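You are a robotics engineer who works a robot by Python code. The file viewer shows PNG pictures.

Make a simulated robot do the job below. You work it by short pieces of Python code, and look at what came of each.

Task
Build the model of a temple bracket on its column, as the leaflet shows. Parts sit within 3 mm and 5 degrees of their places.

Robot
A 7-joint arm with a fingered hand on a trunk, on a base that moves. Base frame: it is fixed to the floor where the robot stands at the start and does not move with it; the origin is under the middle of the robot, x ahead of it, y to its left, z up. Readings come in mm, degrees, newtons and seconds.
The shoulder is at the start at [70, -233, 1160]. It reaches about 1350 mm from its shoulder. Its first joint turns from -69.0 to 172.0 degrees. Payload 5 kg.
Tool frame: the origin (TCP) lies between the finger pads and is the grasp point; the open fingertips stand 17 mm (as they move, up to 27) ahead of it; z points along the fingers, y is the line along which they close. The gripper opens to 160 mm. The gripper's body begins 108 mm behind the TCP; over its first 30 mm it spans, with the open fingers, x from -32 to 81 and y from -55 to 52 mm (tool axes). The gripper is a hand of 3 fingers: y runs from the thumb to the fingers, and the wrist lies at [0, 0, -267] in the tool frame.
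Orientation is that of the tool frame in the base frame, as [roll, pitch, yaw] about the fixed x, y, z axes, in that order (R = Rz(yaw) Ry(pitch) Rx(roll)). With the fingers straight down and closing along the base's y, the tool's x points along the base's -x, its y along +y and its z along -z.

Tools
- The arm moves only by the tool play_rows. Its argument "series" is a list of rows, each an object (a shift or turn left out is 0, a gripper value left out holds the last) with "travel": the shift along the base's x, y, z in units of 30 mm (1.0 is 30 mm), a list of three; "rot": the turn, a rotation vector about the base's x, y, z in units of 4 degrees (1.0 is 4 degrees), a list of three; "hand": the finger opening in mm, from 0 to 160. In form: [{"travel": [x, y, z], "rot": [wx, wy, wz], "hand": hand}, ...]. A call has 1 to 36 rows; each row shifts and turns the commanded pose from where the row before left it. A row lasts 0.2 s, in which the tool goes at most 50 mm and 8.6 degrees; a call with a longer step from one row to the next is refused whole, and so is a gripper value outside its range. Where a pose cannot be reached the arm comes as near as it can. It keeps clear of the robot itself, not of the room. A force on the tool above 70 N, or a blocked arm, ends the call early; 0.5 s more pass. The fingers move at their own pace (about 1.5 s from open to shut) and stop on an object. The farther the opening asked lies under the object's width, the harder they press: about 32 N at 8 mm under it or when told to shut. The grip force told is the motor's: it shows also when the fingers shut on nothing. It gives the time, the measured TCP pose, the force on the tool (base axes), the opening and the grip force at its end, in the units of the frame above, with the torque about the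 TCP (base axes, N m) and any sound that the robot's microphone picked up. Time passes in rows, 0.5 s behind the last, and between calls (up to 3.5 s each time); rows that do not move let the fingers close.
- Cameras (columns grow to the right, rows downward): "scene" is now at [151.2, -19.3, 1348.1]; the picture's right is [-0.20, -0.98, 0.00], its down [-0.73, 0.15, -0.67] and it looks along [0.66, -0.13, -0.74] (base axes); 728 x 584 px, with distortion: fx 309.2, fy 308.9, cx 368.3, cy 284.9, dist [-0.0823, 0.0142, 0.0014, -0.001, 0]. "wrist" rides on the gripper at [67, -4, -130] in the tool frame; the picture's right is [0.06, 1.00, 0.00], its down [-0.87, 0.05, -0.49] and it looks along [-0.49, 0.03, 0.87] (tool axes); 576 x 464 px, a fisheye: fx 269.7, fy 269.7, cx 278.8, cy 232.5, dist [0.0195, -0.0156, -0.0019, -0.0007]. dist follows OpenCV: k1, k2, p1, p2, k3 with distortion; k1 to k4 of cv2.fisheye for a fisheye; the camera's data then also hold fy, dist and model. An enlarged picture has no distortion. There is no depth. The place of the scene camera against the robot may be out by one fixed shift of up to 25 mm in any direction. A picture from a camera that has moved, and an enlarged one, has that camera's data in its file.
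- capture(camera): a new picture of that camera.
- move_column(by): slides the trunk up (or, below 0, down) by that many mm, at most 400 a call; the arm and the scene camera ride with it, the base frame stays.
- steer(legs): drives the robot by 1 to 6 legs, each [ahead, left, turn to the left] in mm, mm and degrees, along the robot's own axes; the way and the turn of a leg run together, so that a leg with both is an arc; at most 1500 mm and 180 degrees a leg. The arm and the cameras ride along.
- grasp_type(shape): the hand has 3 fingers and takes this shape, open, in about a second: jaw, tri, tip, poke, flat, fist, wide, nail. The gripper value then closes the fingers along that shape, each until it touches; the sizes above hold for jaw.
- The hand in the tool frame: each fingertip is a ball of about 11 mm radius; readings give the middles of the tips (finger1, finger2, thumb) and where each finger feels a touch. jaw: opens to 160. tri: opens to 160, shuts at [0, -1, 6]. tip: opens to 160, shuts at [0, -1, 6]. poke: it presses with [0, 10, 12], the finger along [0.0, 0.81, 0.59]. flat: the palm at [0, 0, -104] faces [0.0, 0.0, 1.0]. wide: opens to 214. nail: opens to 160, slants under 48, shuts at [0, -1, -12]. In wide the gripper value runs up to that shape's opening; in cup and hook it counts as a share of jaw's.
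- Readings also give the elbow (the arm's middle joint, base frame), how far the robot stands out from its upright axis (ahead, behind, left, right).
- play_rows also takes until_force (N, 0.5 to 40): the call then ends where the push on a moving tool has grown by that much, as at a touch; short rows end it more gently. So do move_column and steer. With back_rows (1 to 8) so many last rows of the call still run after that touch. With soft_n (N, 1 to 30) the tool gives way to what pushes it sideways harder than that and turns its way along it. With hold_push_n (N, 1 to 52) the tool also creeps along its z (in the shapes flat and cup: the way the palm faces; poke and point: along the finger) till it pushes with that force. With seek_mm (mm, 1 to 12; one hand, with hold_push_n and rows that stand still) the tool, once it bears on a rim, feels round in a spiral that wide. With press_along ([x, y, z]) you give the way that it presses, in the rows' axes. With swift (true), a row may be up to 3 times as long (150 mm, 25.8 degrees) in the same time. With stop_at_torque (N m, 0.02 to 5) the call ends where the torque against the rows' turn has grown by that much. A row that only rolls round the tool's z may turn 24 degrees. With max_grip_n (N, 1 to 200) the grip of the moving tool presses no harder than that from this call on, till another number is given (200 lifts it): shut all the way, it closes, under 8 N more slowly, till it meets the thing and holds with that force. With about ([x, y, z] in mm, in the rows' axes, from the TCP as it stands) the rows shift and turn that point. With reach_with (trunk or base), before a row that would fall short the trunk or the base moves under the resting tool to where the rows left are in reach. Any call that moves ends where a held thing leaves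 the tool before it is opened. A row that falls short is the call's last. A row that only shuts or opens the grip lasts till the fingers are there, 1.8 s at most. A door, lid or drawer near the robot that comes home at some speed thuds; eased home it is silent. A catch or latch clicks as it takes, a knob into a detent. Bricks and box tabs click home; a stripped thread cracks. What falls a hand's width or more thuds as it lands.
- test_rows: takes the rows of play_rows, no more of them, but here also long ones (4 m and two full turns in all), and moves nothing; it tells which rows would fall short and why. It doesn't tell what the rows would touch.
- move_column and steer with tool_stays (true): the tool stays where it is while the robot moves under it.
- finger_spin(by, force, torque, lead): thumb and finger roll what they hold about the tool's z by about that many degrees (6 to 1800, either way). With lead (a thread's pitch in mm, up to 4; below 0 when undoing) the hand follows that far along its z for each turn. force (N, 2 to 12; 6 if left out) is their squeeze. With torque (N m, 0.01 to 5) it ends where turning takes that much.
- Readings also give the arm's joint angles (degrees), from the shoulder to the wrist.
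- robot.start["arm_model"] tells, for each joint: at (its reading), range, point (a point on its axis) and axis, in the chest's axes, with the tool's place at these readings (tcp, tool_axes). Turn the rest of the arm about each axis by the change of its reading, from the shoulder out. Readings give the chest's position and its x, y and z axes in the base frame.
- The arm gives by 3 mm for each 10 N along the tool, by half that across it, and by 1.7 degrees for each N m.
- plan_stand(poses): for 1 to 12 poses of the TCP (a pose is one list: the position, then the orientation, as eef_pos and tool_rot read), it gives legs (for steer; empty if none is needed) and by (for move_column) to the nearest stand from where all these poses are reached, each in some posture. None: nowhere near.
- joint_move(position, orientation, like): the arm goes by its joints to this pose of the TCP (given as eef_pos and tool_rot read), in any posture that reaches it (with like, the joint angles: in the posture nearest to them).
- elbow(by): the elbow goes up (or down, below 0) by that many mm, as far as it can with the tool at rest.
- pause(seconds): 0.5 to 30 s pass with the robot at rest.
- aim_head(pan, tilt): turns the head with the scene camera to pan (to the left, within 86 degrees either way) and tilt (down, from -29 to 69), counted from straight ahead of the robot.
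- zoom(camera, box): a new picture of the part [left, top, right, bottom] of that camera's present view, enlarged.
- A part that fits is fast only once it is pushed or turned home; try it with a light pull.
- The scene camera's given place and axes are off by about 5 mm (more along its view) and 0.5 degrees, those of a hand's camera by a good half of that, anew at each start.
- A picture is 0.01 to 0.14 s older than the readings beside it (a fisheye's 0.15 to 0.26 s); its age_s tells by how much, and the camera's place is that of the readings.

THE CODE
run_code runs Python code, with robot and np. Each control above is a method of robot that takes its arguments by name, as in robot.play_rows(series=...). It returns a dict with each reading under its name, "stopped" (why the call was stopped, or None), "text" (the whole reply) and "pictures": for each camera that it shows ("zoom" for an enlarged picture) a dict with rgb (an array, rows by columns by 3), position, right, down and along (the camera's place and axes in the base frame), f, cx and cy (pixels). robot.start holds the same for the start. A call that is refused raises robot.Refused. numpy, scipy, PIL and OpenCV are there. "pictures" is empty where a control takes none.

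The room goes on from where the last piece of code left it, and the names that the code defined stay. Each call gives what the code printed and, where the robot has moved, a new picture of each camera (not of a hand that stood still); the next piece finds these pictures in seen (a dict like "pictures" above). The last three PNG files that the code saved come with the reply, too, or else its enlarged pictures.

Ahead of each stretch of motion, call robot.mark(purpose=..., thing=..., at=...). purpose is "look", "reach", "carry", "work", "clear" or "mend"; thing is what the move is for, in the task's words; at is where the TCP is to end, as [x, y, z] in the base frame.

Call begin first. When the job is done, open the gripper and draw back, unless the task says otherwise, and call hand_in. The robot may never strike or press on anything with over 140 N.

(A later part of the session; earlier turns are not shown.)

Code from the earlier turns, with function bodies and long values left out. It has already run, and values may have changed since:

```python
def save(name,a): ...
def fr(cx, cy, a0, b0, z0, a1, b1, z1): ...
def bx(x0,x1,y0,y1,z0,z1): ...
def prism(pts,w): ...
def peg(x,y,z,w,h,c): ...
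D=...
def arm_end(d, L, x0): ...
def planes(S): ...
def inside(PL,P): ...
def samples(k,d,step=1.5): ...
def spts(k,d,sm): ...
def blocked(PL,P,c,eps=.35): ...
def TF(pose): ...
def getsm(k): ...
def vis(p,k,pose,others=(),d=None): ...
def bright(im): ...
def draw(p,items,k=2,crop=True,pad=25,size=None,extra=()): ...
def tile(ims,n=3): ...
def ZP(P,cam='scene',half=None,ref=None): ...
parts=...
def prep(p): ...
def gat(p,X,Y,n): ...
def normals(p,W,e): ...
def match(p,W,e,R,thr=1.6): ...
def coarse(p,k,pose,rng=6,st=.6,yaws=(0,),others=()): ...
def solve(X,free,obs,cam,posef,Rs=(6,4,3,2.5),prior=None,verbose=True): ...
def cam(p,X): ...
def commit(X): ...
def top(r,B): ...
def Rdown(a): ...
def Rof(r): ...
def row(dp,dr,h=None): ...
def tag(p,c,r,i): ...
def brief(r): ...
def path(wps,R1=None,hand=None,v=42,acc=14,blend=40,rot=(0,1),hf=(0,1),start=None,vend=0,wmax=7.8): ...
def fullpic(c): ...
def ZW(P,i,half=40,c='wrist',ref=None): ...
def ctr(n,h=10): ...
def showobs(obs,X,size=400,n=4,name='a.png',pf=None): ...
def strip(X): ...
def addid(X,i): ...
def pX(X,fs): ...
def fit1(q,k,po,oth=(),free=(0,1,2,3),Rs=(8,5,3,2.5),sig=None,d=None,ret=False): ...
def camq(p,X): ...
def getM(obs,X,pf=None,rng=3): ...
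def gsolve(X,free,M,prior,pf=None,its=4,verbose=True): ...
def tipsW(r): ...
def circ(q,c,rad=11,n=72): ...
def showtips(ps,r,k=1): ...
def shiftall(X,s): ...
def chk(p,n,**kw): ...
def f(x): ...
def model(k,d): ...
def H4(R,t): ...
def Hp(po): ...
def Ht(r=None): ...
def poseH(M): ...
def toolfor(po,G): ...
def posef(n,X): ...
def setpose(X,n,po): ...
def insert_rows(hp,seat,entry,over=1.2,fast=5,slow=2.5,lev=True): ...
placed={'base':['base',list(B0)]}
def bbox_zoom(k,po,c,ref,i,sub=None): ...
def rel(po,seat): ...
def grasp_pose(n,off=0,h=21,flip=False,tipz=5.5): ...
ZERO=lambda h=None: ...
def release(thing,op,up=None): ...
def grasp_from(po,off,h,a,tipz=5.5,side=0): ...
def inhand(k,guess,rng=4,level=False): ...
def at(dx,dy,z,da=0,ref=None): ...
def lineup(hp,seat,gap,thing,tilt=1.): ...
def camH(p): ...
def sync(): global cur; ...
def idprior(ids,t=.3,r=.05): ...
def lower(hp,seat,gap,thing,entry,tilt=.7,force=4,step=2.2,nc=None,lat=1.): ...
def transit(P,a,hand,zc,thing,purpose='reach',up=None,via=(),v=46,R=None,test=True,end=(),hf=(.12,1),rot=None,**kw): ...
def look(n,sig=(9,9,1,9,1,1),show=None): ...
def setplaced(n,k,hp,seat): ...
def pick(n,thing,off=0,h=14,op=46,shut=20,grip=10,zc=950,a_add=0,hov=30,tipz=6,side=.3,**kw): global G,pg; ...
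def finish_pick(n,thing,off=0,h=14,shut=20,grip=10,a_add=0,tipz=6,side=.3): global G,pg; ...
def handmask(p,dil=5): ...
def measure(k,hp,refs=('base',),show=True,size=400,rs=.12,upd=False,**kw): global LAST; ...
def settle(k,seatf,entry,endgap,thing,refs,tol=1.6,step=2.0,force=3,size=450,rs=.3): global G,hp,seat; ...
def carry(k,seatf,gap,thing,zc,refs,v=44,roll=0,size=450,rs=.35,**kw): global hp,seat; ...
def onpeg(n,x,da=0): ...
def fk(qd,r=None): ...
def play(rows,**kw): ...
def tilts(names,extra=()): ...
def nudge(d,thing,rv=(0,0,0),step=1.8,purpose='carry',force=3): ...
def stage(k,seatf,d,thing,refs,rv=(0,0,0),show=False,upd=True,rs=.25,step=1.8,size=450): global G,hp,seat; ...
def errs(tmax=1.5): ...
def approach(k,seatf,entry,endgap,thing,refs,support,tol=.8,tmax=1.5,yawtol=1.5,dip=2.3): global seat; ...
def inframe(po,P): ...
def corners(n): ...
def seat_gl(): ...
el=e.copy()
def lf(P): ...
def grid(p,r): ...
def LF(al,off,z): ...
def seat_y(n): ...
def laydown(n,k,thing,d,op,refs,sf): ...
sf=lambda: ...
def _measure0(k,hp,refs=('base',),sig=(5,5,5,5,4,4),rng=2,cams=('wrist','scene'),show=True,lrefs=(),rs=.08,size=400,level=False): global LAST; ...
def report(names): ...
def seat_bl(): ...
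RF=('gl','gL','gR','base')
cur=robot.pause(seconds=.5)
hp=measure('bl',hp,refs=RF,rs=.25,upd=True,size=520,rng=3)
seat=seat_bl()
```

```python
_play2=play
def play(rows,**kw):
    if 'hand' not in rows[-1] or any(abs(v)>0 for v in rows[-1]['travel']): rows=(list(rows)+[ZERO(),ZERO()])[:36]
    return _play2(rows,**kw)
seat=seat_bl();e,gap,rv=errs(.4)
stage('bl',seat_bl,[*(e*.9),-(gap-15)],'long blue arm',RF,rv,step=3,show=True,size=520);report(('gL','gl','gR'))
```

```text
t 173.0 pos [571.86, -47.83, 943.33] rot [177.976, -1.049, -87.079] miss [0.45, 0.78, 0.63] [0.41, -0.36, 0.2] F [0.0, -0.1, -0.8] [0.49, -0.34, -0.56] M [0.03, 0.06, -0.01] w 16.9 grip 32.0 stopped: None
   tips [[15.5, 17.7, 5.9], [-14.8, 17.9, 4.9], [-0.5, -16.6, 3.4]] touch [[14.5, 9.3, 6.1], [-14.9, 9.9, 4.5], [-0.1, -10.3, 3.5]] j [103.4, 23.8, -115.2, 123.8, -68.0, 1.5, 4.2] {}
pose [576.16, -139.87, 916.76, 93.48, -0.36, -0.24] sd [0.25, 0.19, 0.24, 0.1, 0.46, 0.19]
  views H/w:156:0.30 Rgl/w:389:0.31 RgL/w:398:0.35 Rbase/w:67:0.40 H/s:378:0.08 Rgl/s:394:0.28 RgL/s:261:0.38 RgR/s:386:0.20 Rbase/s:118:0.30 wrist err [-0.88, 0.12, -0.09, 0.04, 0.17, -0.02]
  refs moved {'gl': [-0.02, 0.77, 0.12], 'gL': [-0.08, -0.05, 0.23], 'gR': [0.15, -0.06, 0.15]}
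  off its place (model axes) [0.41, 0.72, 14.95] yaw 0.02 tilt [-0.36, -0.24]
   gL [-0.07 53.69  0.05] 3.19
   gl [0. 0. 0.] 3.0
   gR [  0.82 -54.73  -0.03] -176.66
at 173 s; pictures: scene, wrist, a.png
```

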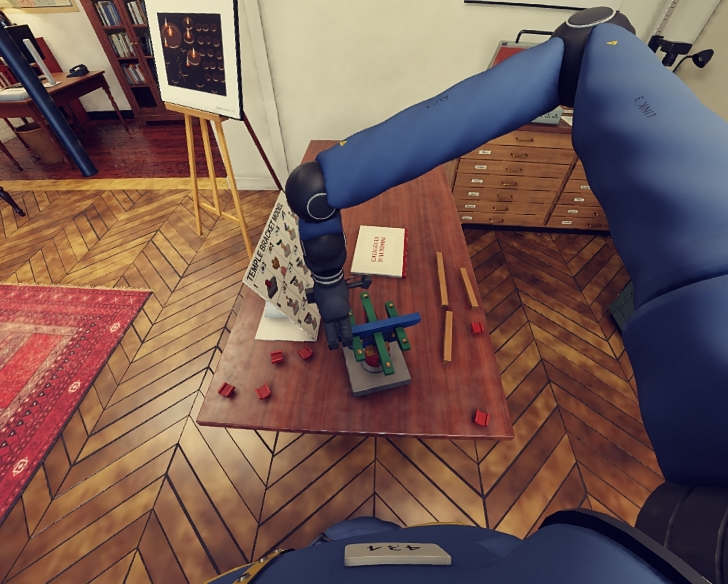

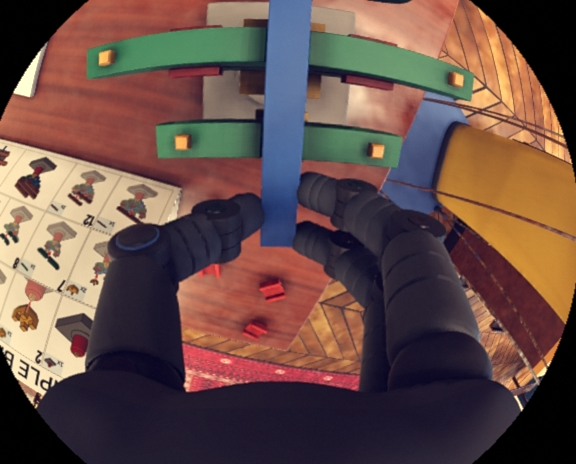

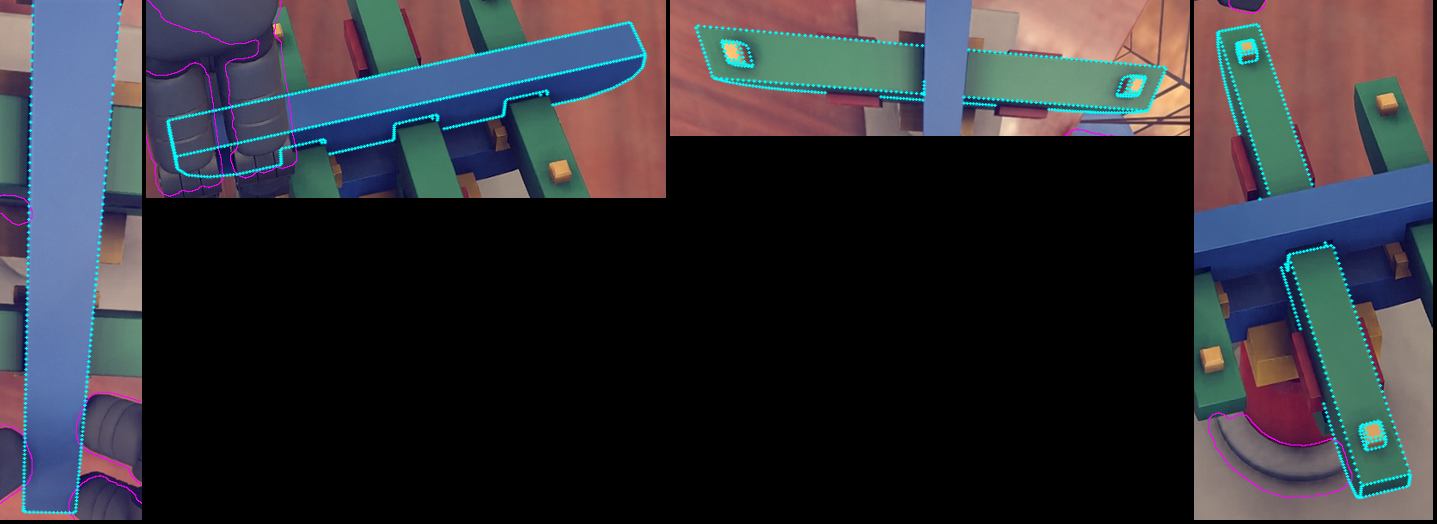

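```python
_=tilts(['gl','gL','gR'],[('bl',hp)])
stage('bl',seat_bl,[-.3,-.8,-1.2],'long blue arm',RF,step=1,show=True,size=520);report(('gL','gl','gR'));print('   held',inframe(placed['gl'][1],hp[:3]))
_=tilts(['gl','gL','gR'],[('bl',hp)])
```

```text
gl [0.11, 0.22, 0.03, 0.02, -0.16, -0.08] 337 388
   gL [0.02, 0.28, 0.02, 0.1, 0.35, -0.12] 200 259
   gR [0.09, 0.18, 0.15, 0.05, -0.0, 0.14] 327 384
t 174.0 pos [571.17, -48.25, 941.59] rot [177.694, -1.393, -87.084] miss [-0.39, 0.38, -0.54] [-0.36, 0.26, -0.01] F [0.1, 1.0, -0.7] [-0.21, -0.41, -0.6] M [0.04, -0.04, 0.0] w 16.9 grip 31.9 stopped: None
   tips [[15.5, 17.7, 5.9], [-14.8, 17.9, 4.9], [-0.5, -16.6, 3.4]] touch [[14.9, 10.5, 6.7], [-14.7, 10.2, 4.9], [0.6, -9.5, 4.8]] j [103.3, 23.6, -115.3, 123.6, -68.2, 1.6, 4.3] {}
pose [575.91, -140.46, 914.56, 93.63, -0.16, -0.29] sd [0.25, 0.2, 0.24, 0.1, 0.46, 0.19]
  views H/w:159:0.30 Rgl/w:409:0.27 RgL/w:390:0.39 Rbase/w:67:0.36 H/s:378:0.08 Rgl/s:391:0.19 RgL/s:258:0.24 RgR/s:386:0.16 Rbase/s:119:0.36 wrist err [-0.91, -0.37, -0.61, 0.23, 0.03, 0.03]
  refs moved {'gl': [0.02, -0.13, 0.01], 'gL': [-0.0, 0.09, 0.01], 'gR': [0.05, 0.04, 0.0]}
  off its place (model axes) [0.11, 0.15, 12.74] yaw 0.15 tilt [-0.16, -0.29]
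   gL [-0.07 53.92  0.05] 3.2
   gl [0. 0. 0.] 3.01
   gR [  0.85 -54.55  -0.03] -176.66
   held [ 0.29 -0.06 12.74]
   gl [0.11, 0.07, 0.06, -0.0, 0.12, -0.08] 337 391
   gL [0.01, 0.07, 0.02, 0.08, 0.36, -0.08] 207 262
   gR [0.06, 0.02, 0.15, 0.04, 0.01, 0.17] 321 385
at 174 s; pictures: scene, wrist, a.png
```

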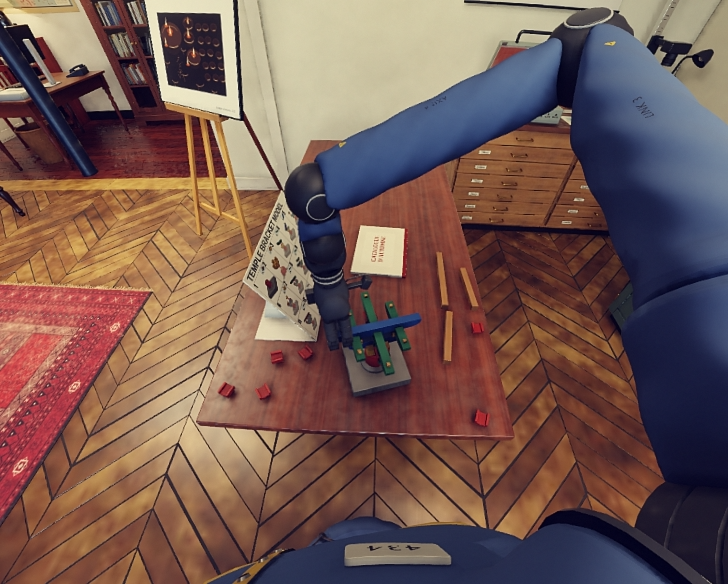

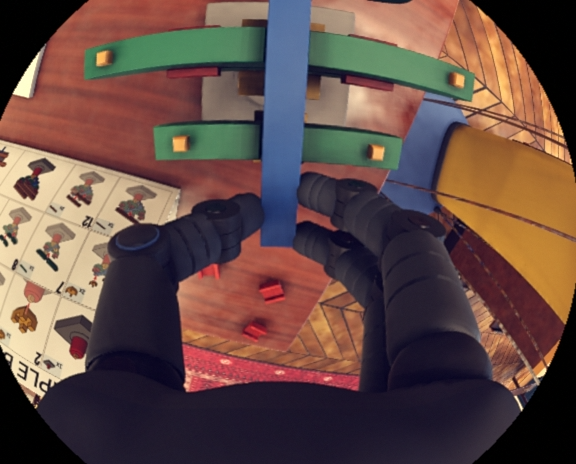

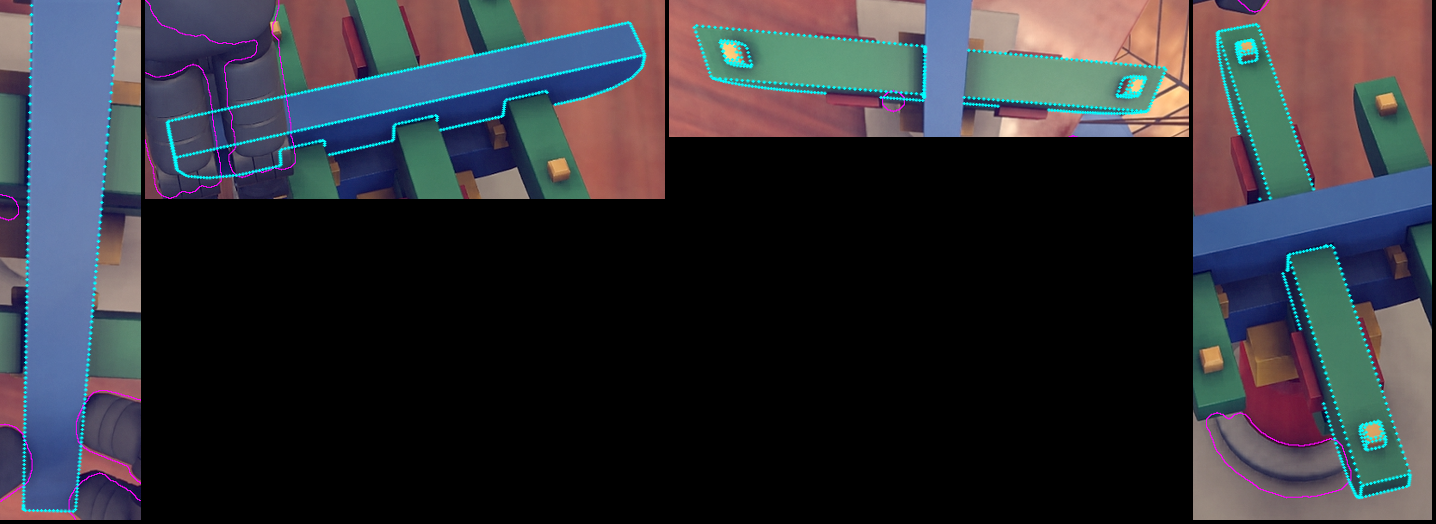

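```python
stage('bl',seat_bl,[-.05,-.15,-3.2],'long blue arm',RF,step=1.1,show=True,size=520);report(('gL','gl','gR'));print('   held',inframe(placed['gl'][1],hp[:3]))
_=tilts(['gl','gL','gR'],[('bl',hp)])
```

```text
t 175.2 pos [572.14, -48.7, 939.17] rot [177.703, -1.508, -87.116] miss [1.02, -0.3, 0.78] [-0.11, -0.01, -0.03] F [0.1, 0.8, 0.6] [-0.32, 0.67, 0.96] M [-0.03, 0.02, -0.03] w 17.0 grip 31.8 stopped: None
   tips [[15.5, 17.7, 5.9], [-14.8, 17.9, 4.9], [-0.5, -16.6, 3.4]] touch [[15.5, 9.2, 6.8], [-14.0, 10.0, 4.6], [0.2, -9.5, 3.9]] j [103.1, 23.6, -115.4, 123.5, -68.2, 1.5, 4.2] {}
pose [576.08, -141.27, 914.21, 93.49, 0.02, 0.94] sd [0.26, 0.2, 0.24, 0.1, 0.47, 0.19]
  views H/w:154:0.32 Rgl/w:393:0.26 RgL/w:387:0.37 Rbase/w:67:0.36 H/s:383:0.08 Rgl/s:387:0.22 RgL/s:261:0.33 RgR/s:386:0.17 Rbase/s:117:0.27 wrist err [-1.19, 0.19, -0.39, 0.05, 0.16, -0.0]
  refs moved {'gl': [0.05, -0.11, 0.02], 'gL': [-0.05, -0.48, 0.47], 'gR': [0.01, -0.08, 0.26]}
  off its place (model axes) [0.25, -0.45, 12.38] yaw -0.03 tilt [0.02, 0.94]
   gL [-0.17 53.56  0.05] 3.67
   gl [0. 0. 0.] 3.03
   gR [  0.79 -54.52  -0.03] -176.4
   held [ 0.39 -0.77 12.38]
   gl [0.08, 0.01, 0.05, 0.01, 0.25, -0.09] 335 387
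   gL [-0.06, -0.07, -0.07, 0.03, 0.42, -0.05] 200 259
   gR [0.02, -0.1, 0.12, 0.06, -0.04, 0.19] 318 386
at 175 s; pictures: scene, wrist, a.png
```

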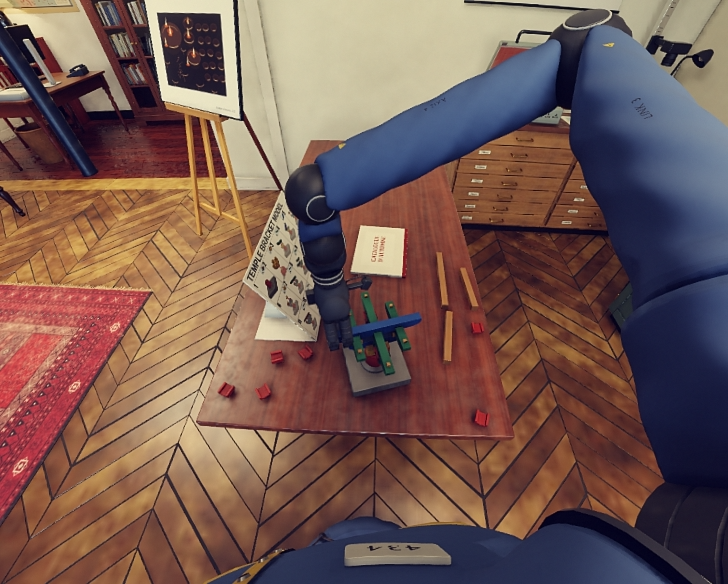

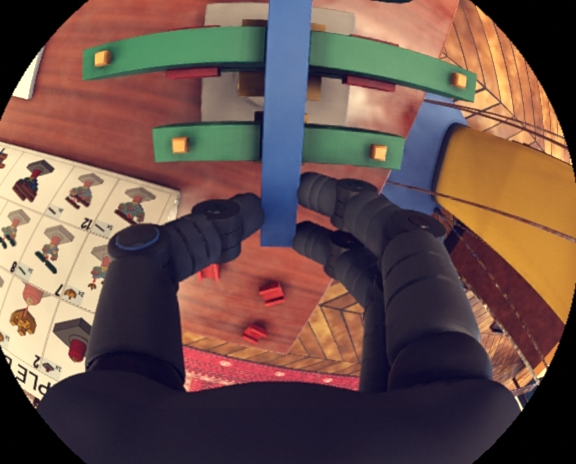

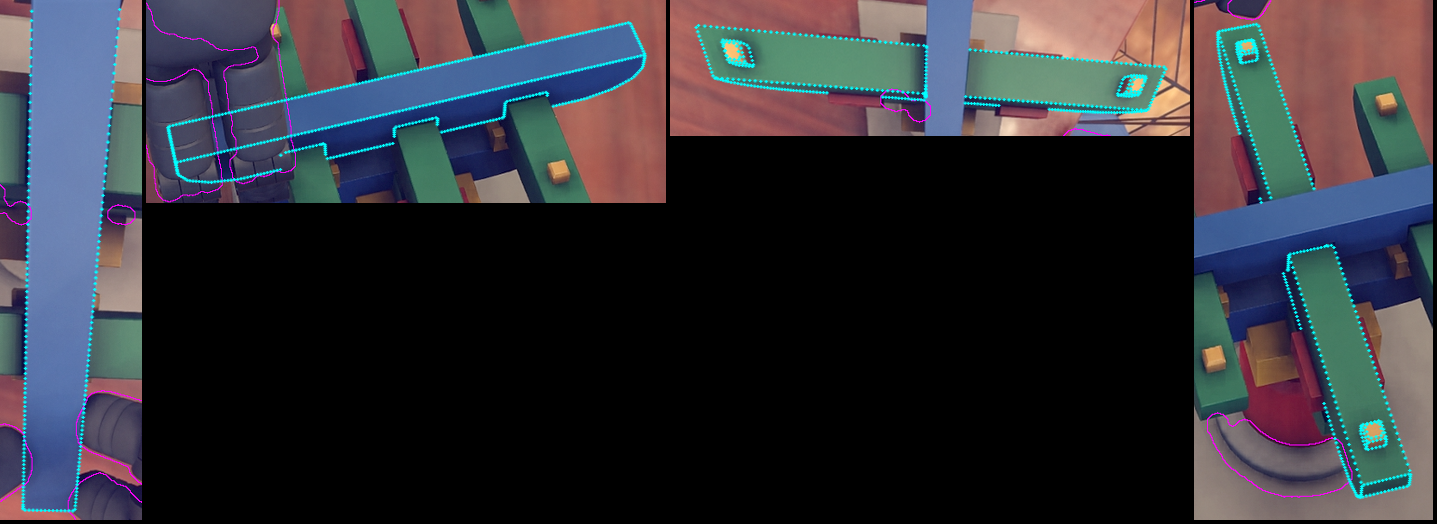

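```python
nudge([-.3,.1,2.8],'long blue arm',step=1.4,purpose='mend')
hp=measure('bl',hp+[-.3,.4,.8,0,0,-1.1],refs=RF,rs=.25,upd=True,size=520);seat=seat_bl();rel(hp,seat)
def notches():
    for n in('gL','gl','gR'):
        d=inframe(hp,np.array(placed[n][1][:3]));y0={'gL':54,'gl':0,'gR':-54}[n]
        print('   %s: notch lies %.2f ahead of the blue arm, %.2f left; gap %.1f; yaw %.2f'%(n,-d[1],d[0]-y0,-d[2]-y0*np.tan(np.radians(hp[5])),(placed[n][1][3]-hp[3]+45)%90-45))
notches()
```

```text
t 176.6 pos [570.52, -48.6, 940.72] rot [177.702, -1.462, -87.105] miss [-1.32, 0.0, -1.25] [0.05, 0.0, 0.01] F [0.3, 0.2, -0.4] [0.02, 0.2, -0.8] M [0.04, 0.02, -0.03] w 16.9 grip 32.1 stopped: None
   tips [[15.5, 17.7, 5.9], [-14.8, 17.9, 4.9], [-0.5, -16.6, 3.4]] touch [[14.8, 10.3, 6.6], [-14.4, 10.2, 5.1], [0.3, -10.0, 4.5]] j [103.2, 23.7, -115.3, 123.7, -68.2, 1.5, 4.2] {}
pose [575.94, -141.35, 913.89, 93.68, -0.12, -0.11] sd [0.25, 0.21, 0.23, 0.1, 0.47, 0.19]
  views H/w:158:0.35 Rgl/w:406:0.29 RgL/w:392:0.40 Rbase/w:67:0.32 H/s:375:0.12 Rgl/s:393:0.21 RgL/s:253:0.32 RgR/s:387:0.17 Rbase/s:117:0.26 wrist err [-0.08, -0.39, -0.56, 0.07, 0.13, 0.04]
  refs moved {'gl': [0.0, -0.21, 0.13], 'gL': [-0.32, -0.19, 0.15], 'gR': [0.04, -0.0, 0.09]}
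  off its place (model axes) [0.16, -0.39, 12.05] yaw -0.01 tilt [-0.12, -0.11]
   gL: notch lies -0.12 ahead of the blue arm, 0.24 left; gap 12.1; yaw 0.15
   gl: notch lies -0.24 ahead of the blue arm, 0.64 left; gap 12.0; yaw -0.51
   gR: notch lies -0.01 ahead of the blue arm, 0.31 left; gap 12.0; yaw 0.02
at 177 s; pictures: scene, wrist, a.png
```

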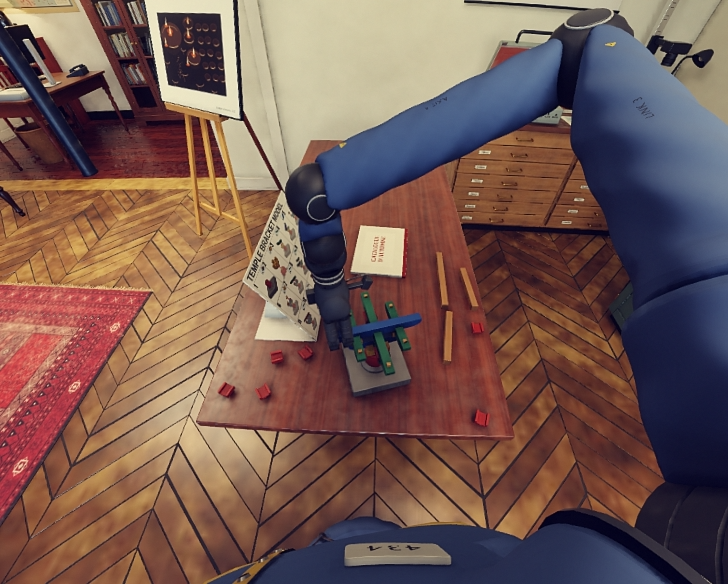

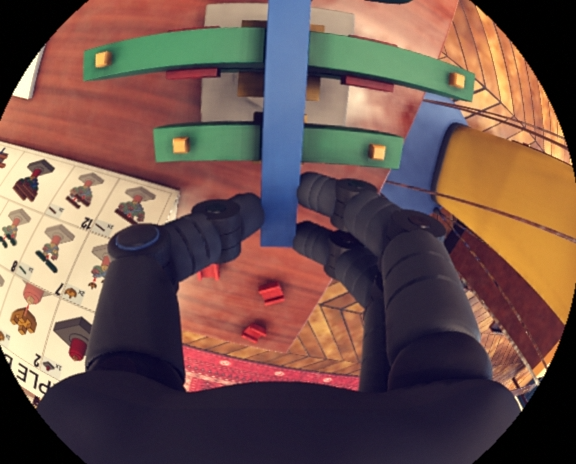

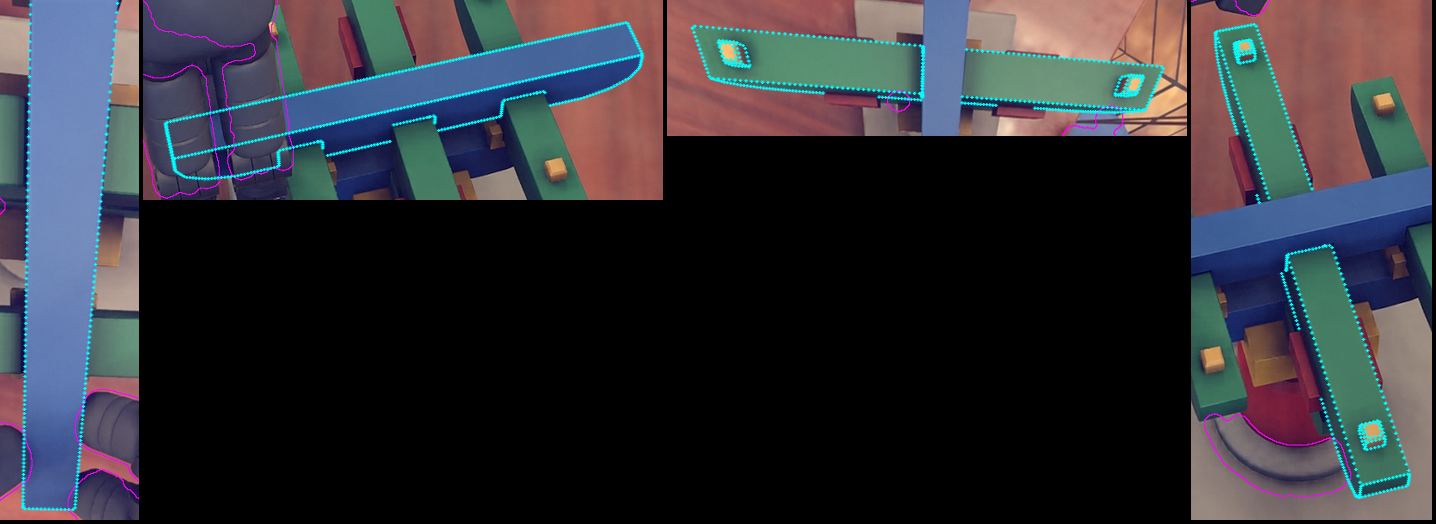

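```python
robot.mark(purpose='carry',thing='long blue arm',at=(np.array(cur['eef_pos'])+[-.15,.45,-3]).tolist())
r=play([row([-.15,.45,-.3],[0,0,0]),row([0,0,-.9],[0,0,0]),row([0,0,-.9],[0,0,0]),row([0,0,-.9],[0,0,0])],until_force=3)
hp=measure('bl',hp+[-.15,.45,-2,0,0,0],refs=RF,rs=.25,upd=True,size=520,rng=2.5);seat=seat_bl();rel(hp,seat);notches()
```

```text
t 178.3 pos [569.77, -47.61, 937.57] rot [177.718, -1.417, -87.027] miss [-0.6, 0.54, -0.15] [0.05, -0.01, 0.08] F [0.3, 0.7, -0.6] [-0.2, 0.38, -0.45] M [0.07, 0.01, -0.05] w 16.7 grip 31.5 stopped: None
   tips [[15.5, 17.7, 5.9], [-15.1, 18.5, 6.2], [-0.6, -19.4, 4.2]] touch [[15.2, 10.3, 5.6], [-15.2, 10.5, 5.2], [-0.1, -9.2, 3.4]] j [103.0, 23.5, -115.4, 123.6, -68.2, 1.3, 4.3] {}
pose [575.43, -140.65, 912.99, 93.69, -0.08, 1.0] sd [0.26, 0.21, 0.24, 0.11, 0.47, 0.2]
  views H/w:155:0.54 Rgl/w:412:0.27 RgL/w:391:0.40 Rbase/w:66:0.37 H/s:347:0.11 Rgl/s:393:0.19 RgL/s:261:0.42 RgR/s:386:0.20 Rbase/s:115:0.33 wrist err [-0.05, -0.67, 1.17, -0.03, 0.05, -0.03]
  refs moved {'gl': [-0.18, 0.01, 0.05], 'gL': [-0.37, 0.02, -0.07], 'gR': [0.03, -0.02, 0.04]}
  off its place (model axes) [-0.15, 0.33, 11.14] yaw -0.18 tilt [-0.08, 1.0]
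   gL: notch lies -0.01 ahead of the blue arm, -0.46 left; gap 10.2; yaw 0.06
   gl: notch lies 0.05 ahead of the blue arm, -0.08 left; gap 11.1; yaw -0.47
   gR: notch lies 0.47 ahead of the blue arm, -0.44 left; gap 12.1; yaw 0.04
at 178 s; pictures: scene, wrist, a.png
```

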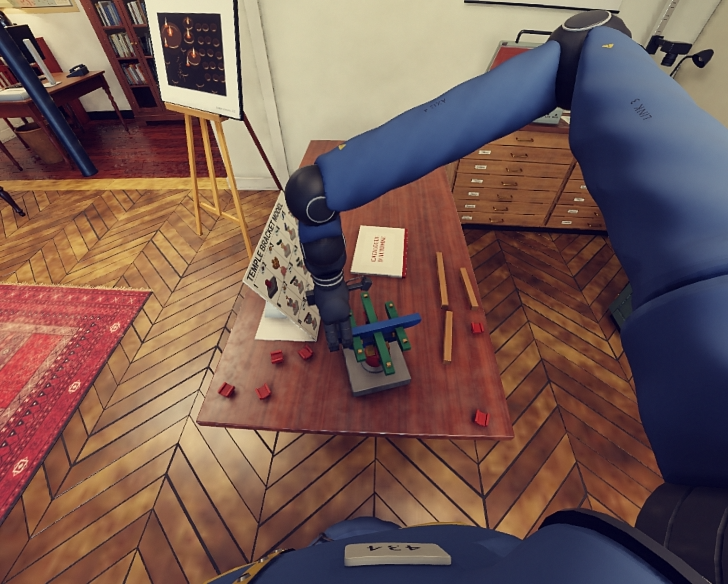

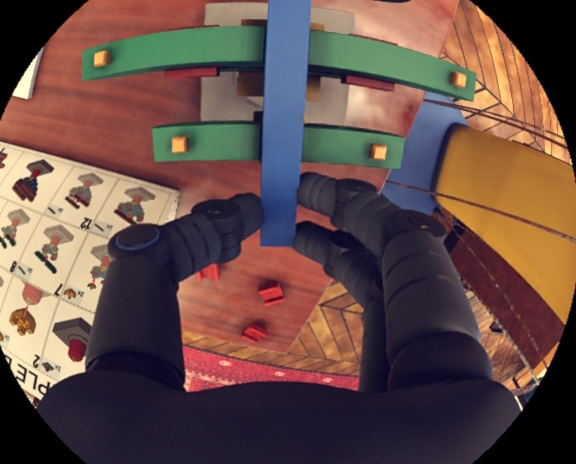

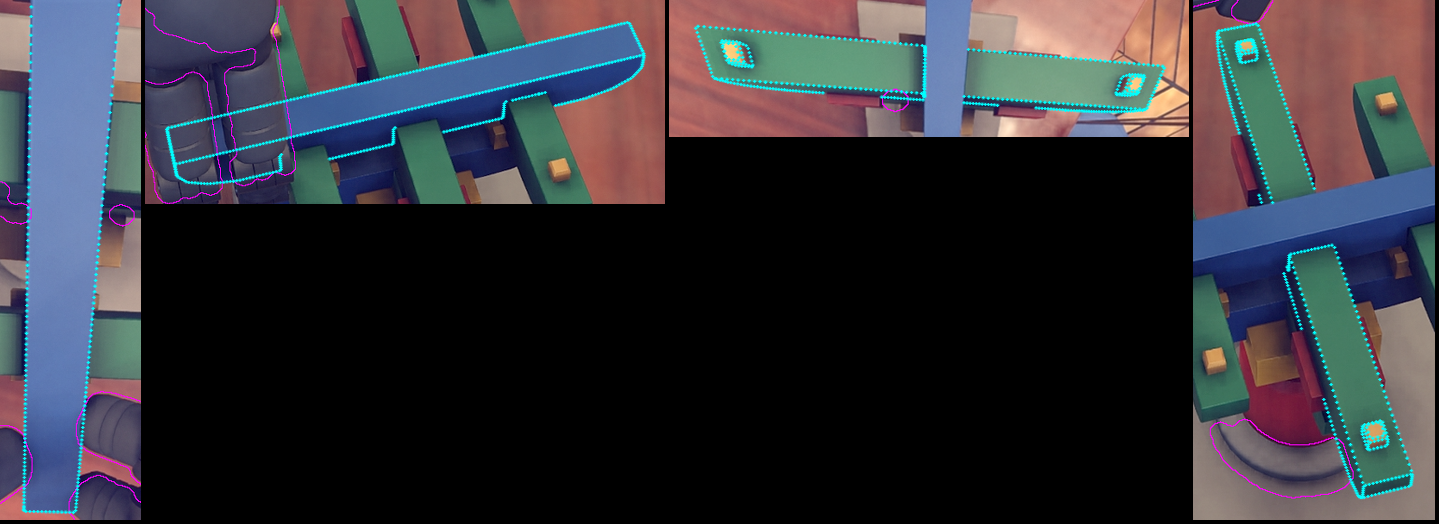

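```python
robot.mark(purpose='carry',thing='long blue arm',at=(np.array(cur['eef_pos'])+[.4,-.3,0]).tolist())
r=play([row([.4,-.3,0],[0,0,np.radians(.12)])],until_force=3)
hp=measure('bl',hp+[.5,-.2,-.7,0,0,-.5],refs=RF,rs=.25,upd=True,size=520,rng=2.5);seat=seat_bl();rel(hp,seat);notches()
```

```text
t 179.2 pos [570.87, -50.05, 937.82] rot [177.773, -1.357, -87.112] miss [0.7, -2.14, 0.25] [0.06, -0.05, -0.2] F [-0.4, 0.8, 0.3] [0.1, -0.12, -0.28] M [0.05, 0.02, -0.01] w 16.7 grip 32.2 stopped: None
   tips [[15.5, 17.7, 5.9], [-15.1, 18.5, 6.2], [-0.6, -19.4, 4.2]] touch [[15.2, 10.3, 6.2], [-15.2, 9.7, 5.7], [-0.6, -9.5, 4.0]] j [103.0, 23.7, -115.4, 123.6, -68.2, 1.2, 4.2] {}
pose [575.71, -141.16, 912.61, 93.79, -0.1, 0.42] sd [0.26, 0.21, 0.24, 0.1, 0.47, 0.2]
  views H/w:149:0.28 Rgl/w:423:0.27 RgL/w:389:0.31 Rbase/w:66:0.48 H/s:342:0.09 Rgl/s:396:0.20 RgL/s:257:0.44 RgR/s:389:0.16 Rbase/s:116:0.30 wrist err [-0.84, 1.49, 0.12, 0.11, 0.15, 0.1]
  refs moved {'gl': [-0.01, -0.36, 0.09], 'gL': [-0.09, -0.11, 0.07], 'gR': [-0.02, -0.07, 0.06]}
  off its place (model axes) [0.14, -0.03, 10.73] yaw -0.11 tilt [-0.1, 0.42]
   gL: notch lies -0.26 ahead of the blue arm, -0.03 left; gap 10.4; yaw 0.03
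   gl: notch lies -0.23 ahead of the blue arm, 0.09 left; gap 10.7; yaw -0.48
   gR: notch lies 0.10 ahead of the blue arm, 0.02 left; gap 11.2; yaw 0.01
at 179 s; pictures: scene, wrist, a.png
```

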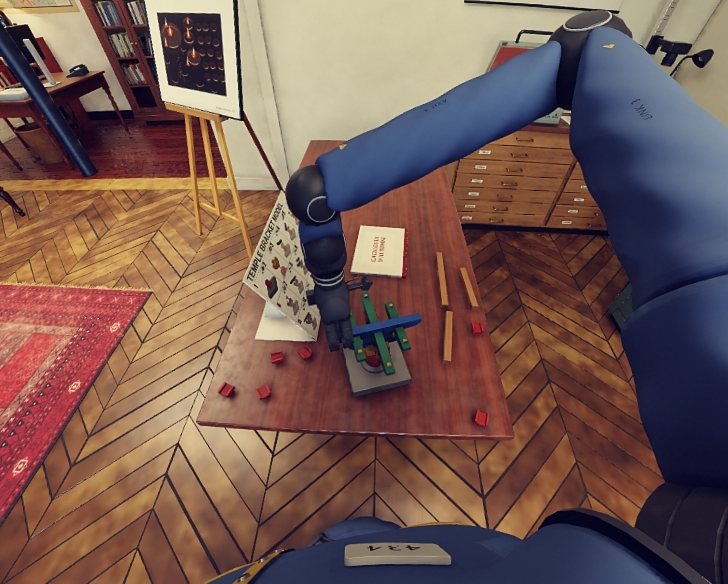

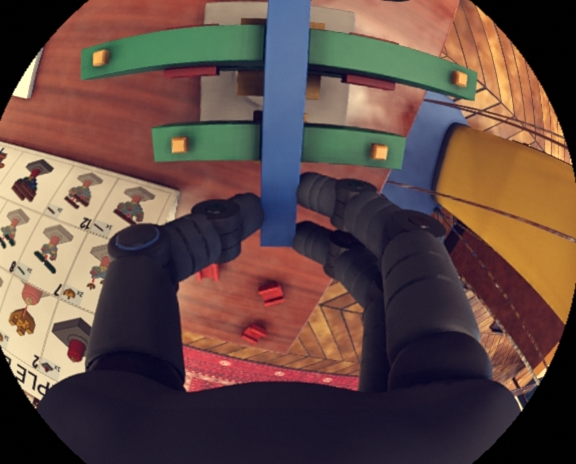

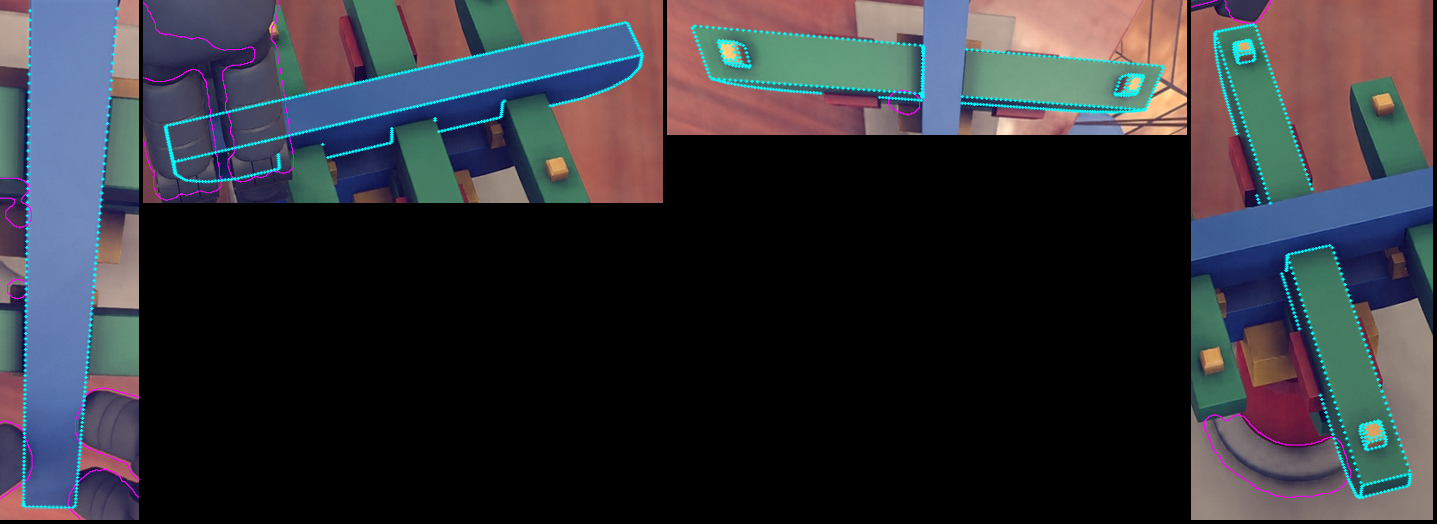

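```python
stage('bl',seat_bl,[-.15,0,-5],'long blue arm',RF,step=1.3,show=True,size=520);notches()
if abs(hp[5])<.9 and hp[2]-seat[2]<6.6 and not cur['stopped']:
    stage('bl',seat_bl,[0,0,-(hp[2]-seat[2]-.6)],'long blue arm',RF,step=1.3,show=True,size=520);notches()
_=tilts(['gl','gL','gR'],[('bl',hp)])
```

```text
t 180.5 pos [571.21, -48.46, 933.38] rot [177.713, -1.315, -87.093] miss [0.49, 1.59, 0.56] [0.04, 0.06, 0.02] F [-0.1, -0.5, 0.2] [-0.5, 0.97, -0.48] M [0.05, 0.02, -0.02] w 16.7 grip 32.1 stopped: None
   tips [[15.5, 17.7, 5.9], [-15.1, 18.5, 6.2], [-0.6, -19.4, 4.2]] touch [[15.4, 10.2, 5.8], [-15.4, 10.4, 4.3], [-0.3, -9.8, 4.1]] j [102.6, 23.6, -115.6, 123.4, -68.1, 0.9, 4.0] {}
pose [575.83, -141.48, 908.12, 93.6, -0.1, 0.56] sd [0.26, 0.23, 0.24, 0.11, 0.48, 0.2]
  views H/w:154:0.30 Rgl/w:453:0.37 RgL/w:384:0.32 Rbase/w:66:0.41 H/s:332:0.07 Rgl/s:410:0.24 RgL/s:253:0.40 RgR/s:393:0.16 Rbase/s:112:0.34 wrist err [-1.02, 0.01, -0.02, -0.12, 0.1, -0.0]
  refs moved {'gl': [0.02, -0.18, 0.12], 'gL': [0.05, -0.03, -0.19], 'gR': [-0.05, -0.24, -0.11]}
  off its place (model axes) [0.24, -0.2, 6.24] yaw -0.24 tilt [-0.1, 0.56]
   gL: notch lies -0.49 ahead of the blue arm, 0.27 left; gap 5.7; yaw 0.03
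   gl: notch lies -0.32 ahead of the blue arm, 0.23 left; gap 6.2; yaw -0.17
   gR: notch lies 0.11 ahead of the blue arm, 0.11 left; gap 6.8; yaw 0.08
t 182.1 pos [570.54, -48.05, 928.49] rot [177.721, -1.396, -87.089] miss [-0.67, 0.41, 0.75] [-0.08, -0.01, 0.0] F [0.4, -0.1, 0.2] [-0.33, 0.49, -0.33] M [0.06, 0.03, 0.0] w 16.7 grip 32.1 stopped: None
   tips [[15.5, 17.7, 5.9], [-15.1, 18.5, 6.2], [-0.6, -19.4, 4.2]] touch [[14.7, 10.1, 6.7], [-15.1, 10.0, 5.4], [0.6, -9.5, 4.3]] j [102.2, 23.5, -115.7, 123.2, -67.9, 0.4, 3.9] {}
pose [575.9, -141.24, 902.53, 93.7, -0.16, 0.54] sd [0.27, 0.23, 0.24, 0.11, 0.51, 0.2]
  views H/w:157:0.23 Rgl/w:460:0.34 RgL/w:393:0.37 Rbase/w:67:0.46 H/s:322:0.08 Rgl/s:399:0.20 RgL/s:255:0.23 RgR/s:390:0.14 Rbase/s:106:0.34 wrist err [-0.4, -0.54, -0.72, 0.04, 0.09, 0.01]
  refs moved {'gl': [0.05, 0.09, 0.04], 'gL': [-0.05, -0.1, 0.11], 'gR': [-0.03, -0.05, 0.05]}
  off its place (model axes) [0.33, 0.05, 0.64] yaw -0.16 tilt [-0.16, 0.54]
   gL: notch lies -0.55 ahead of the blue arm, -0.06 left; gap 0.2; yaw 0.04
   gl: notch lies -0.36 ahead of the blue arm, 0.09 left; gap 0.6; yaw -0.23
   gR: notch lies -0.10 ahead of the blue arm, -0.17 left; gap 1.2; yaw 0.04
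   gl [0.08, 0.13, 0.03, -0.02, 0.22, -0.03] 328 394
   gL [-0.08, 0.03, -0.08, 0.08, 0.31, 0.04] 211 251
   gR [0.03, 0.02, 0.11, 0.04, -0.0, 0.15] 330 391
at 182 s; pictures: scene, wrist, a.png
```

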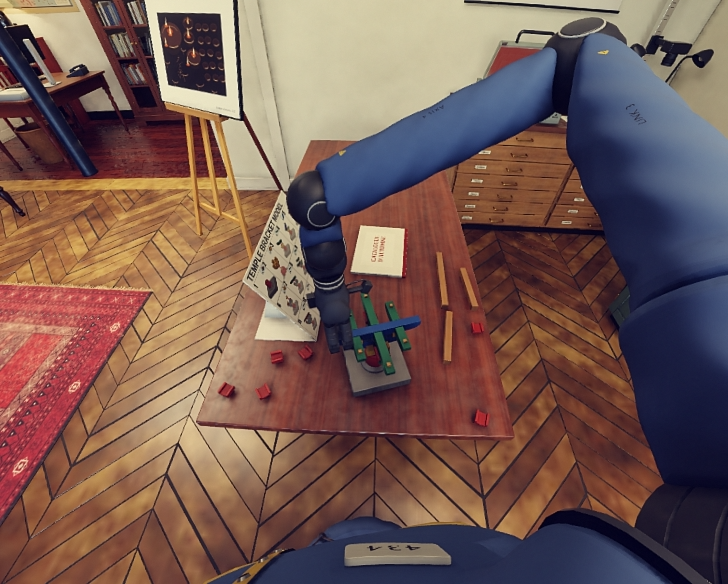

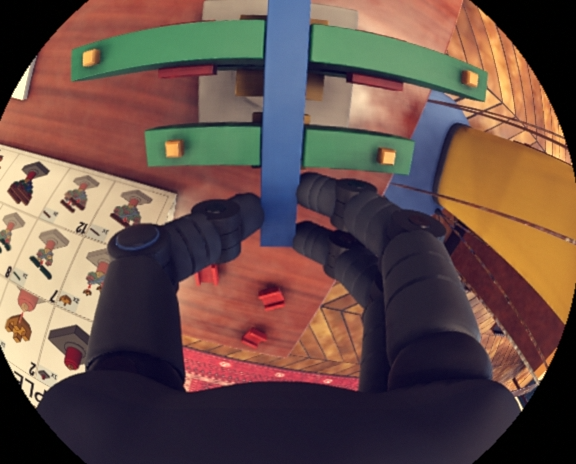

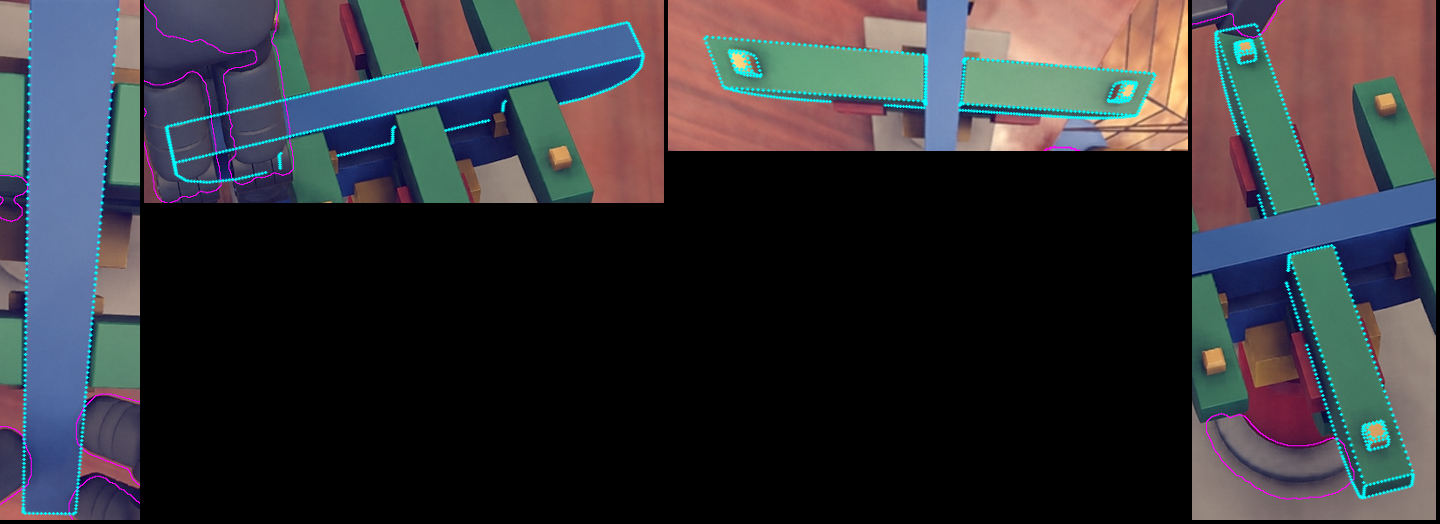

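```python
g=laydown('bl','bl','long blue arm',np.zeros(3),30,RF,seat_bl)
k,po=parts['r1'];a=po[3];P=grasp_from(po,0,14,a,tipz=6,side=.3);hov=P+[0,0,30]-el*6;p0=np.array(cur['eef_pos'])
Qp=P-el*36
rows=path([np.r_[p0[:2],985],np.r_[Qp[:2],965],np.r_[Qp[:2],835],hov],Rdown(a),hand=44,hf=(.15,1),v=40,acc=11,blend=60,rot=(.15,.6))
print(len(rows),robot.test_rows(series=rows)['text'])
pts=p0+np.cumsum([np.array(w['travel'])*30 for w in rows],0);print(np.array([lf(p) for p in pts]).round().tolist())
robot.mark(purpose='reach',thing='red block',at=hov.tolist())
r=play(rows);pg=look('r1')
save('a.png',bright(ZW(np.array(cur['eef_pos'])+[20,0,90],None,60,'scene')['rgb']))
_=tilts(['gl','gL','gR','bl'])
```

```text
t 183.1 pos [570.89, -50.17, 926.74] rot [177.659, -1.264, -87.002] miss [0.35, -2.12, -1.75] [0.13, 0.07, 0.09] F [-0.5, 0.0, 0.0] [0.08, 0.42, -0.01] M [-0.03, -0.02, 0.01] w 29.9 grip 0.1 stopped: None
   tips [[14.8, 25.1, 5.9], [-15.5, 24.4, 6.0], [0.4, -26.7, 4.0]] touch None j [102.1, 23.6, -115.8, 123.2, -67.9, 0.4, 3.7] {}
pose [575.99, -141.51, 901.85, 93.64, -0.33, 0.05] sd [0.27, 0.23, 0.24, 0.09, 0.51, 0.19]
  views H/w:189:0.23 Rgl/w:457:0.39 RgL/w:388:0.37 Rbase/w:66:0.45 H/s:319:0.11 Rgl/s:414:0.23 RgL/s:236:0.21 RgR/s:407:0.15 Rbase/s:106:0.32 wrist err [-0.56, 0.8, 0.72, -0.01, 0.14, -0.06]
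  refs moved {'gl': [0.0, -0.05, 0.01], 'gL': [0.03, -0.08, -0.09], 'gR': [-0.06, -0.02, -0.04]}
  off its place (model axes) [0.41, -0.17, -0.04] yaw -0.18 tilt [-0.33, 0.05]
13 every row is in reach
fingertips at the last pose, as now bent (base frame): [[618.0, 118.0, 785.0], [616.0, 148.0, 785.0], [668.0, 139.0, 787.0]]
[[-102.0, -91.0, 934.0], [-102.0, -88.0, 953.0], [-102.0, -69.0, 975.0], [-103.0, -30.0, 979.0], [-103.0, 10.0, 975.0], [-104.0, 50.0, 970.0], [-104.0, 86.0, 955.0], [-104.0, 104.0, 920.0], [-104.0, 105.0, 881.0], [-98.0, 105.0, 841.0], [-88.0, 105.0, 813.0], [-79.0, 105.0, 797.0], [-74.0, 105.0, 790.0]]
t 186.3 pos [642.37, 135.76, 792.66] rot [179.903, -0.134, -83.973] miss [-0.32, 1.51, 2.19] [-0.14, 0.08, -0.14] F [-0.6, -0.5, 0.0] [0.05, 0.46, -0.21] M [-0.03, 0.03, 0.02] w 44.3 grip 0.0 stopped: None
   tips [[15.1, 32.4, 6.9], [-15.6, 33.0, 6.7], [-0.2, -34.4, 5.4]] touch None j [90.4, 3.6, -118.9, 97.2, -61.5, -3.3, -3.4] {}
r1 seen at [1.24, -0.59, -0.21, -0.18] 206 0.46
   gl [0.06, 0.04, -0.04, 0.01, 0.26, -0.13] 349 421
   gL [0.1, 0.14, 0.09, 0.09, 0.27, -0.1] 338 405
   gR [0.03, 0.05, 0.07, 0.05, 0.04, 0.15] 332 405
   bl [0.09, 0.25, -0.0, -0.26, -0.35, 0.48] 422 435
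at 186 s; pictures: scene, wrist, a.png
```

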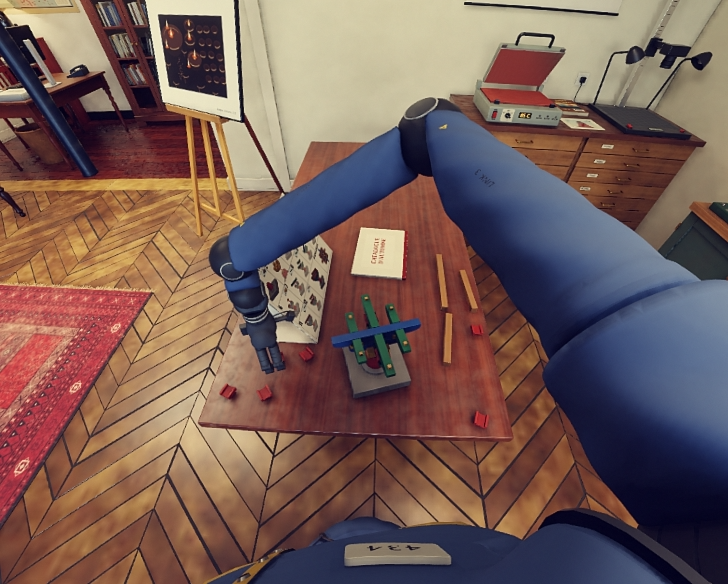

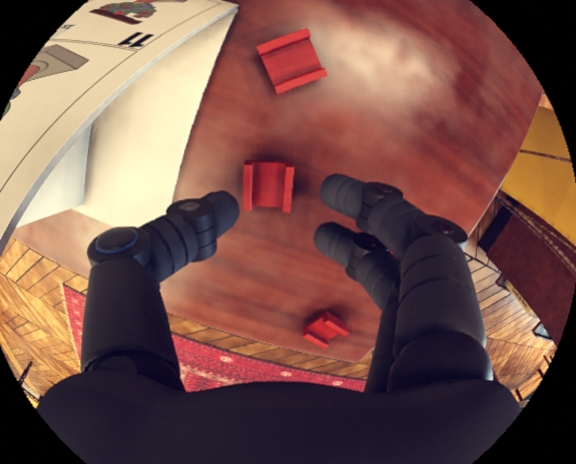

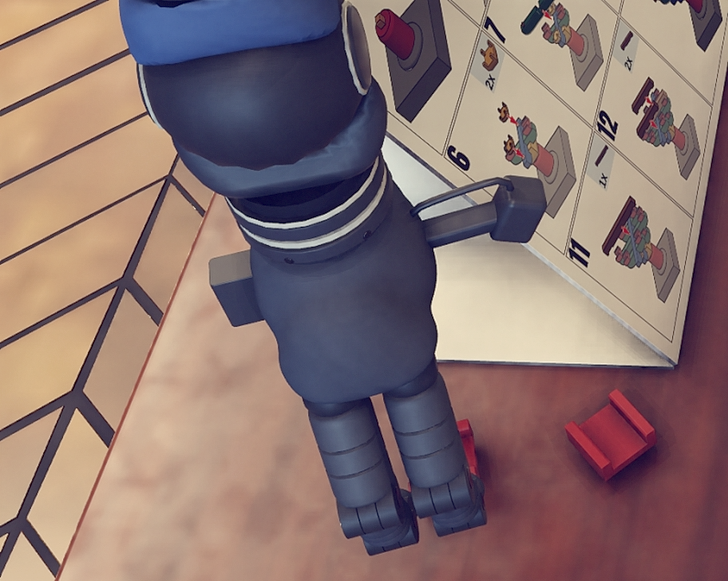

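```python
P=grasp_from(pg,0,14,pg[3],side=.3,tipz=6)
robot.mark(purpose='reach',thing='red block',at=P.tolist())
r=play(path([P+[0,0,22],P],Rdown(pg[3]),v=10,acc=6,blend=8,rot=(0,.5))+[ZERO(20)],max_grip_n=10)
G,po=inhand('red',pg)
def onpeg2(n,x):
    """x along the model's far direction; the block's slot runs with the arm"""
    def f():
        r_=np.array(placed[n][1]);r_[3]=(r_[3]+90)%180-90;return at(x,0,r_[2]+D['aH'],0,r_)
    return f
sf=onpeg2('gL',D['sp']);seat=sf();P,R=toolfor(list(seat+[0,0,14,0])+[.5,0],G);p0=np.array(cur['eef_pos']);Qp=p0-el*45
rows=path([p0+[0,0,28],np.r_[Qp[:2],850],np.r_[Qp[:2]+[0,-30],985],np.r_[P[:2],995],P],R,v=40,acc=10,blend=60,rot=(.3,.9))
pts=p0+np.cumsum([np.array(w['travel'])*30 for w in rows],0);print(len(rows),robot.test_rows(series=rows)['text'],np.array([lf(p) for p in pts]).round().tolist())
```

```text
t 188.5 pos [650.23, 131.48, 759.28] rot [179.848, -0.112, -83.883] miss [0.46, -0.8, -0.98] [-0.13, 0.14, 0.13] F [-0.3, 0.4, 0.5]  M [-0.01, 0.04, 0.01] w 30.6 grip 9.5 stopped: None
   tips [[15.3, 24.9, 6.1], [-14.7, 24.4, 5.8], [-0.2, -24.3, 3.2]] touch [[14.8, 16.6, 5.6], [-15.0, 15.6, 5.5], [-0.4, -15.6, 3.6]] j [88.1, 3.3, -120.1, 94.4, -60.1, -4.3, -5.6] {}
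in hand: pose [650.35, 131.81, 740.11, 96.76, -0.6, 0.52] in tool [-0.35 -0.21 19.17] n 195 med 0.67 sd [0.11, 0.15, 0.24, 0.14, 0.38, 0.35]
24 every row is in reach
fingertips at the last pose, as now bent (base frame): [[607.0, -59.0, 954.0], [637.0, -58.0, 955.0], [625.0, -108.0, 956.0]] [[-66.0, 104.0, 763.0], [-67.0, 104.0, 772.0], [-71.0, 104.0, 786.0], [-79.0, 104.0, 804.0], [-91.0, 104.0, 822.0], [-100.0, 103.0, 841.0], [-106.0, 100.0, 862.0], [-108.0, 97.0, 882.0], [-109.0, 93.0, 903.0], [-108.0, 88.0, 924.0], [-106.0, 82.0, 945.0], [-103.0, 72.0, 963.0], [-98.0, 56.0, 977.0], [-92.0, 37.0, 985.0], [-85.0, 17.0, 988.0], [-78.0, -3.0, 989.0], [-71.0, -23.0, 990.0], [-64.0, -43.0, 991.0], [-57.0, -64.0, 992.0], [-50.0, -84.0, 991.0], [-44.0, -101.0, 984.0], [-41.0, -110.0, 973.0], [-41.0, -111.0, 964.0], [-41.0, -111.0, 961.0]]
at 189 s; pictures: scene, wrist, c.png
```

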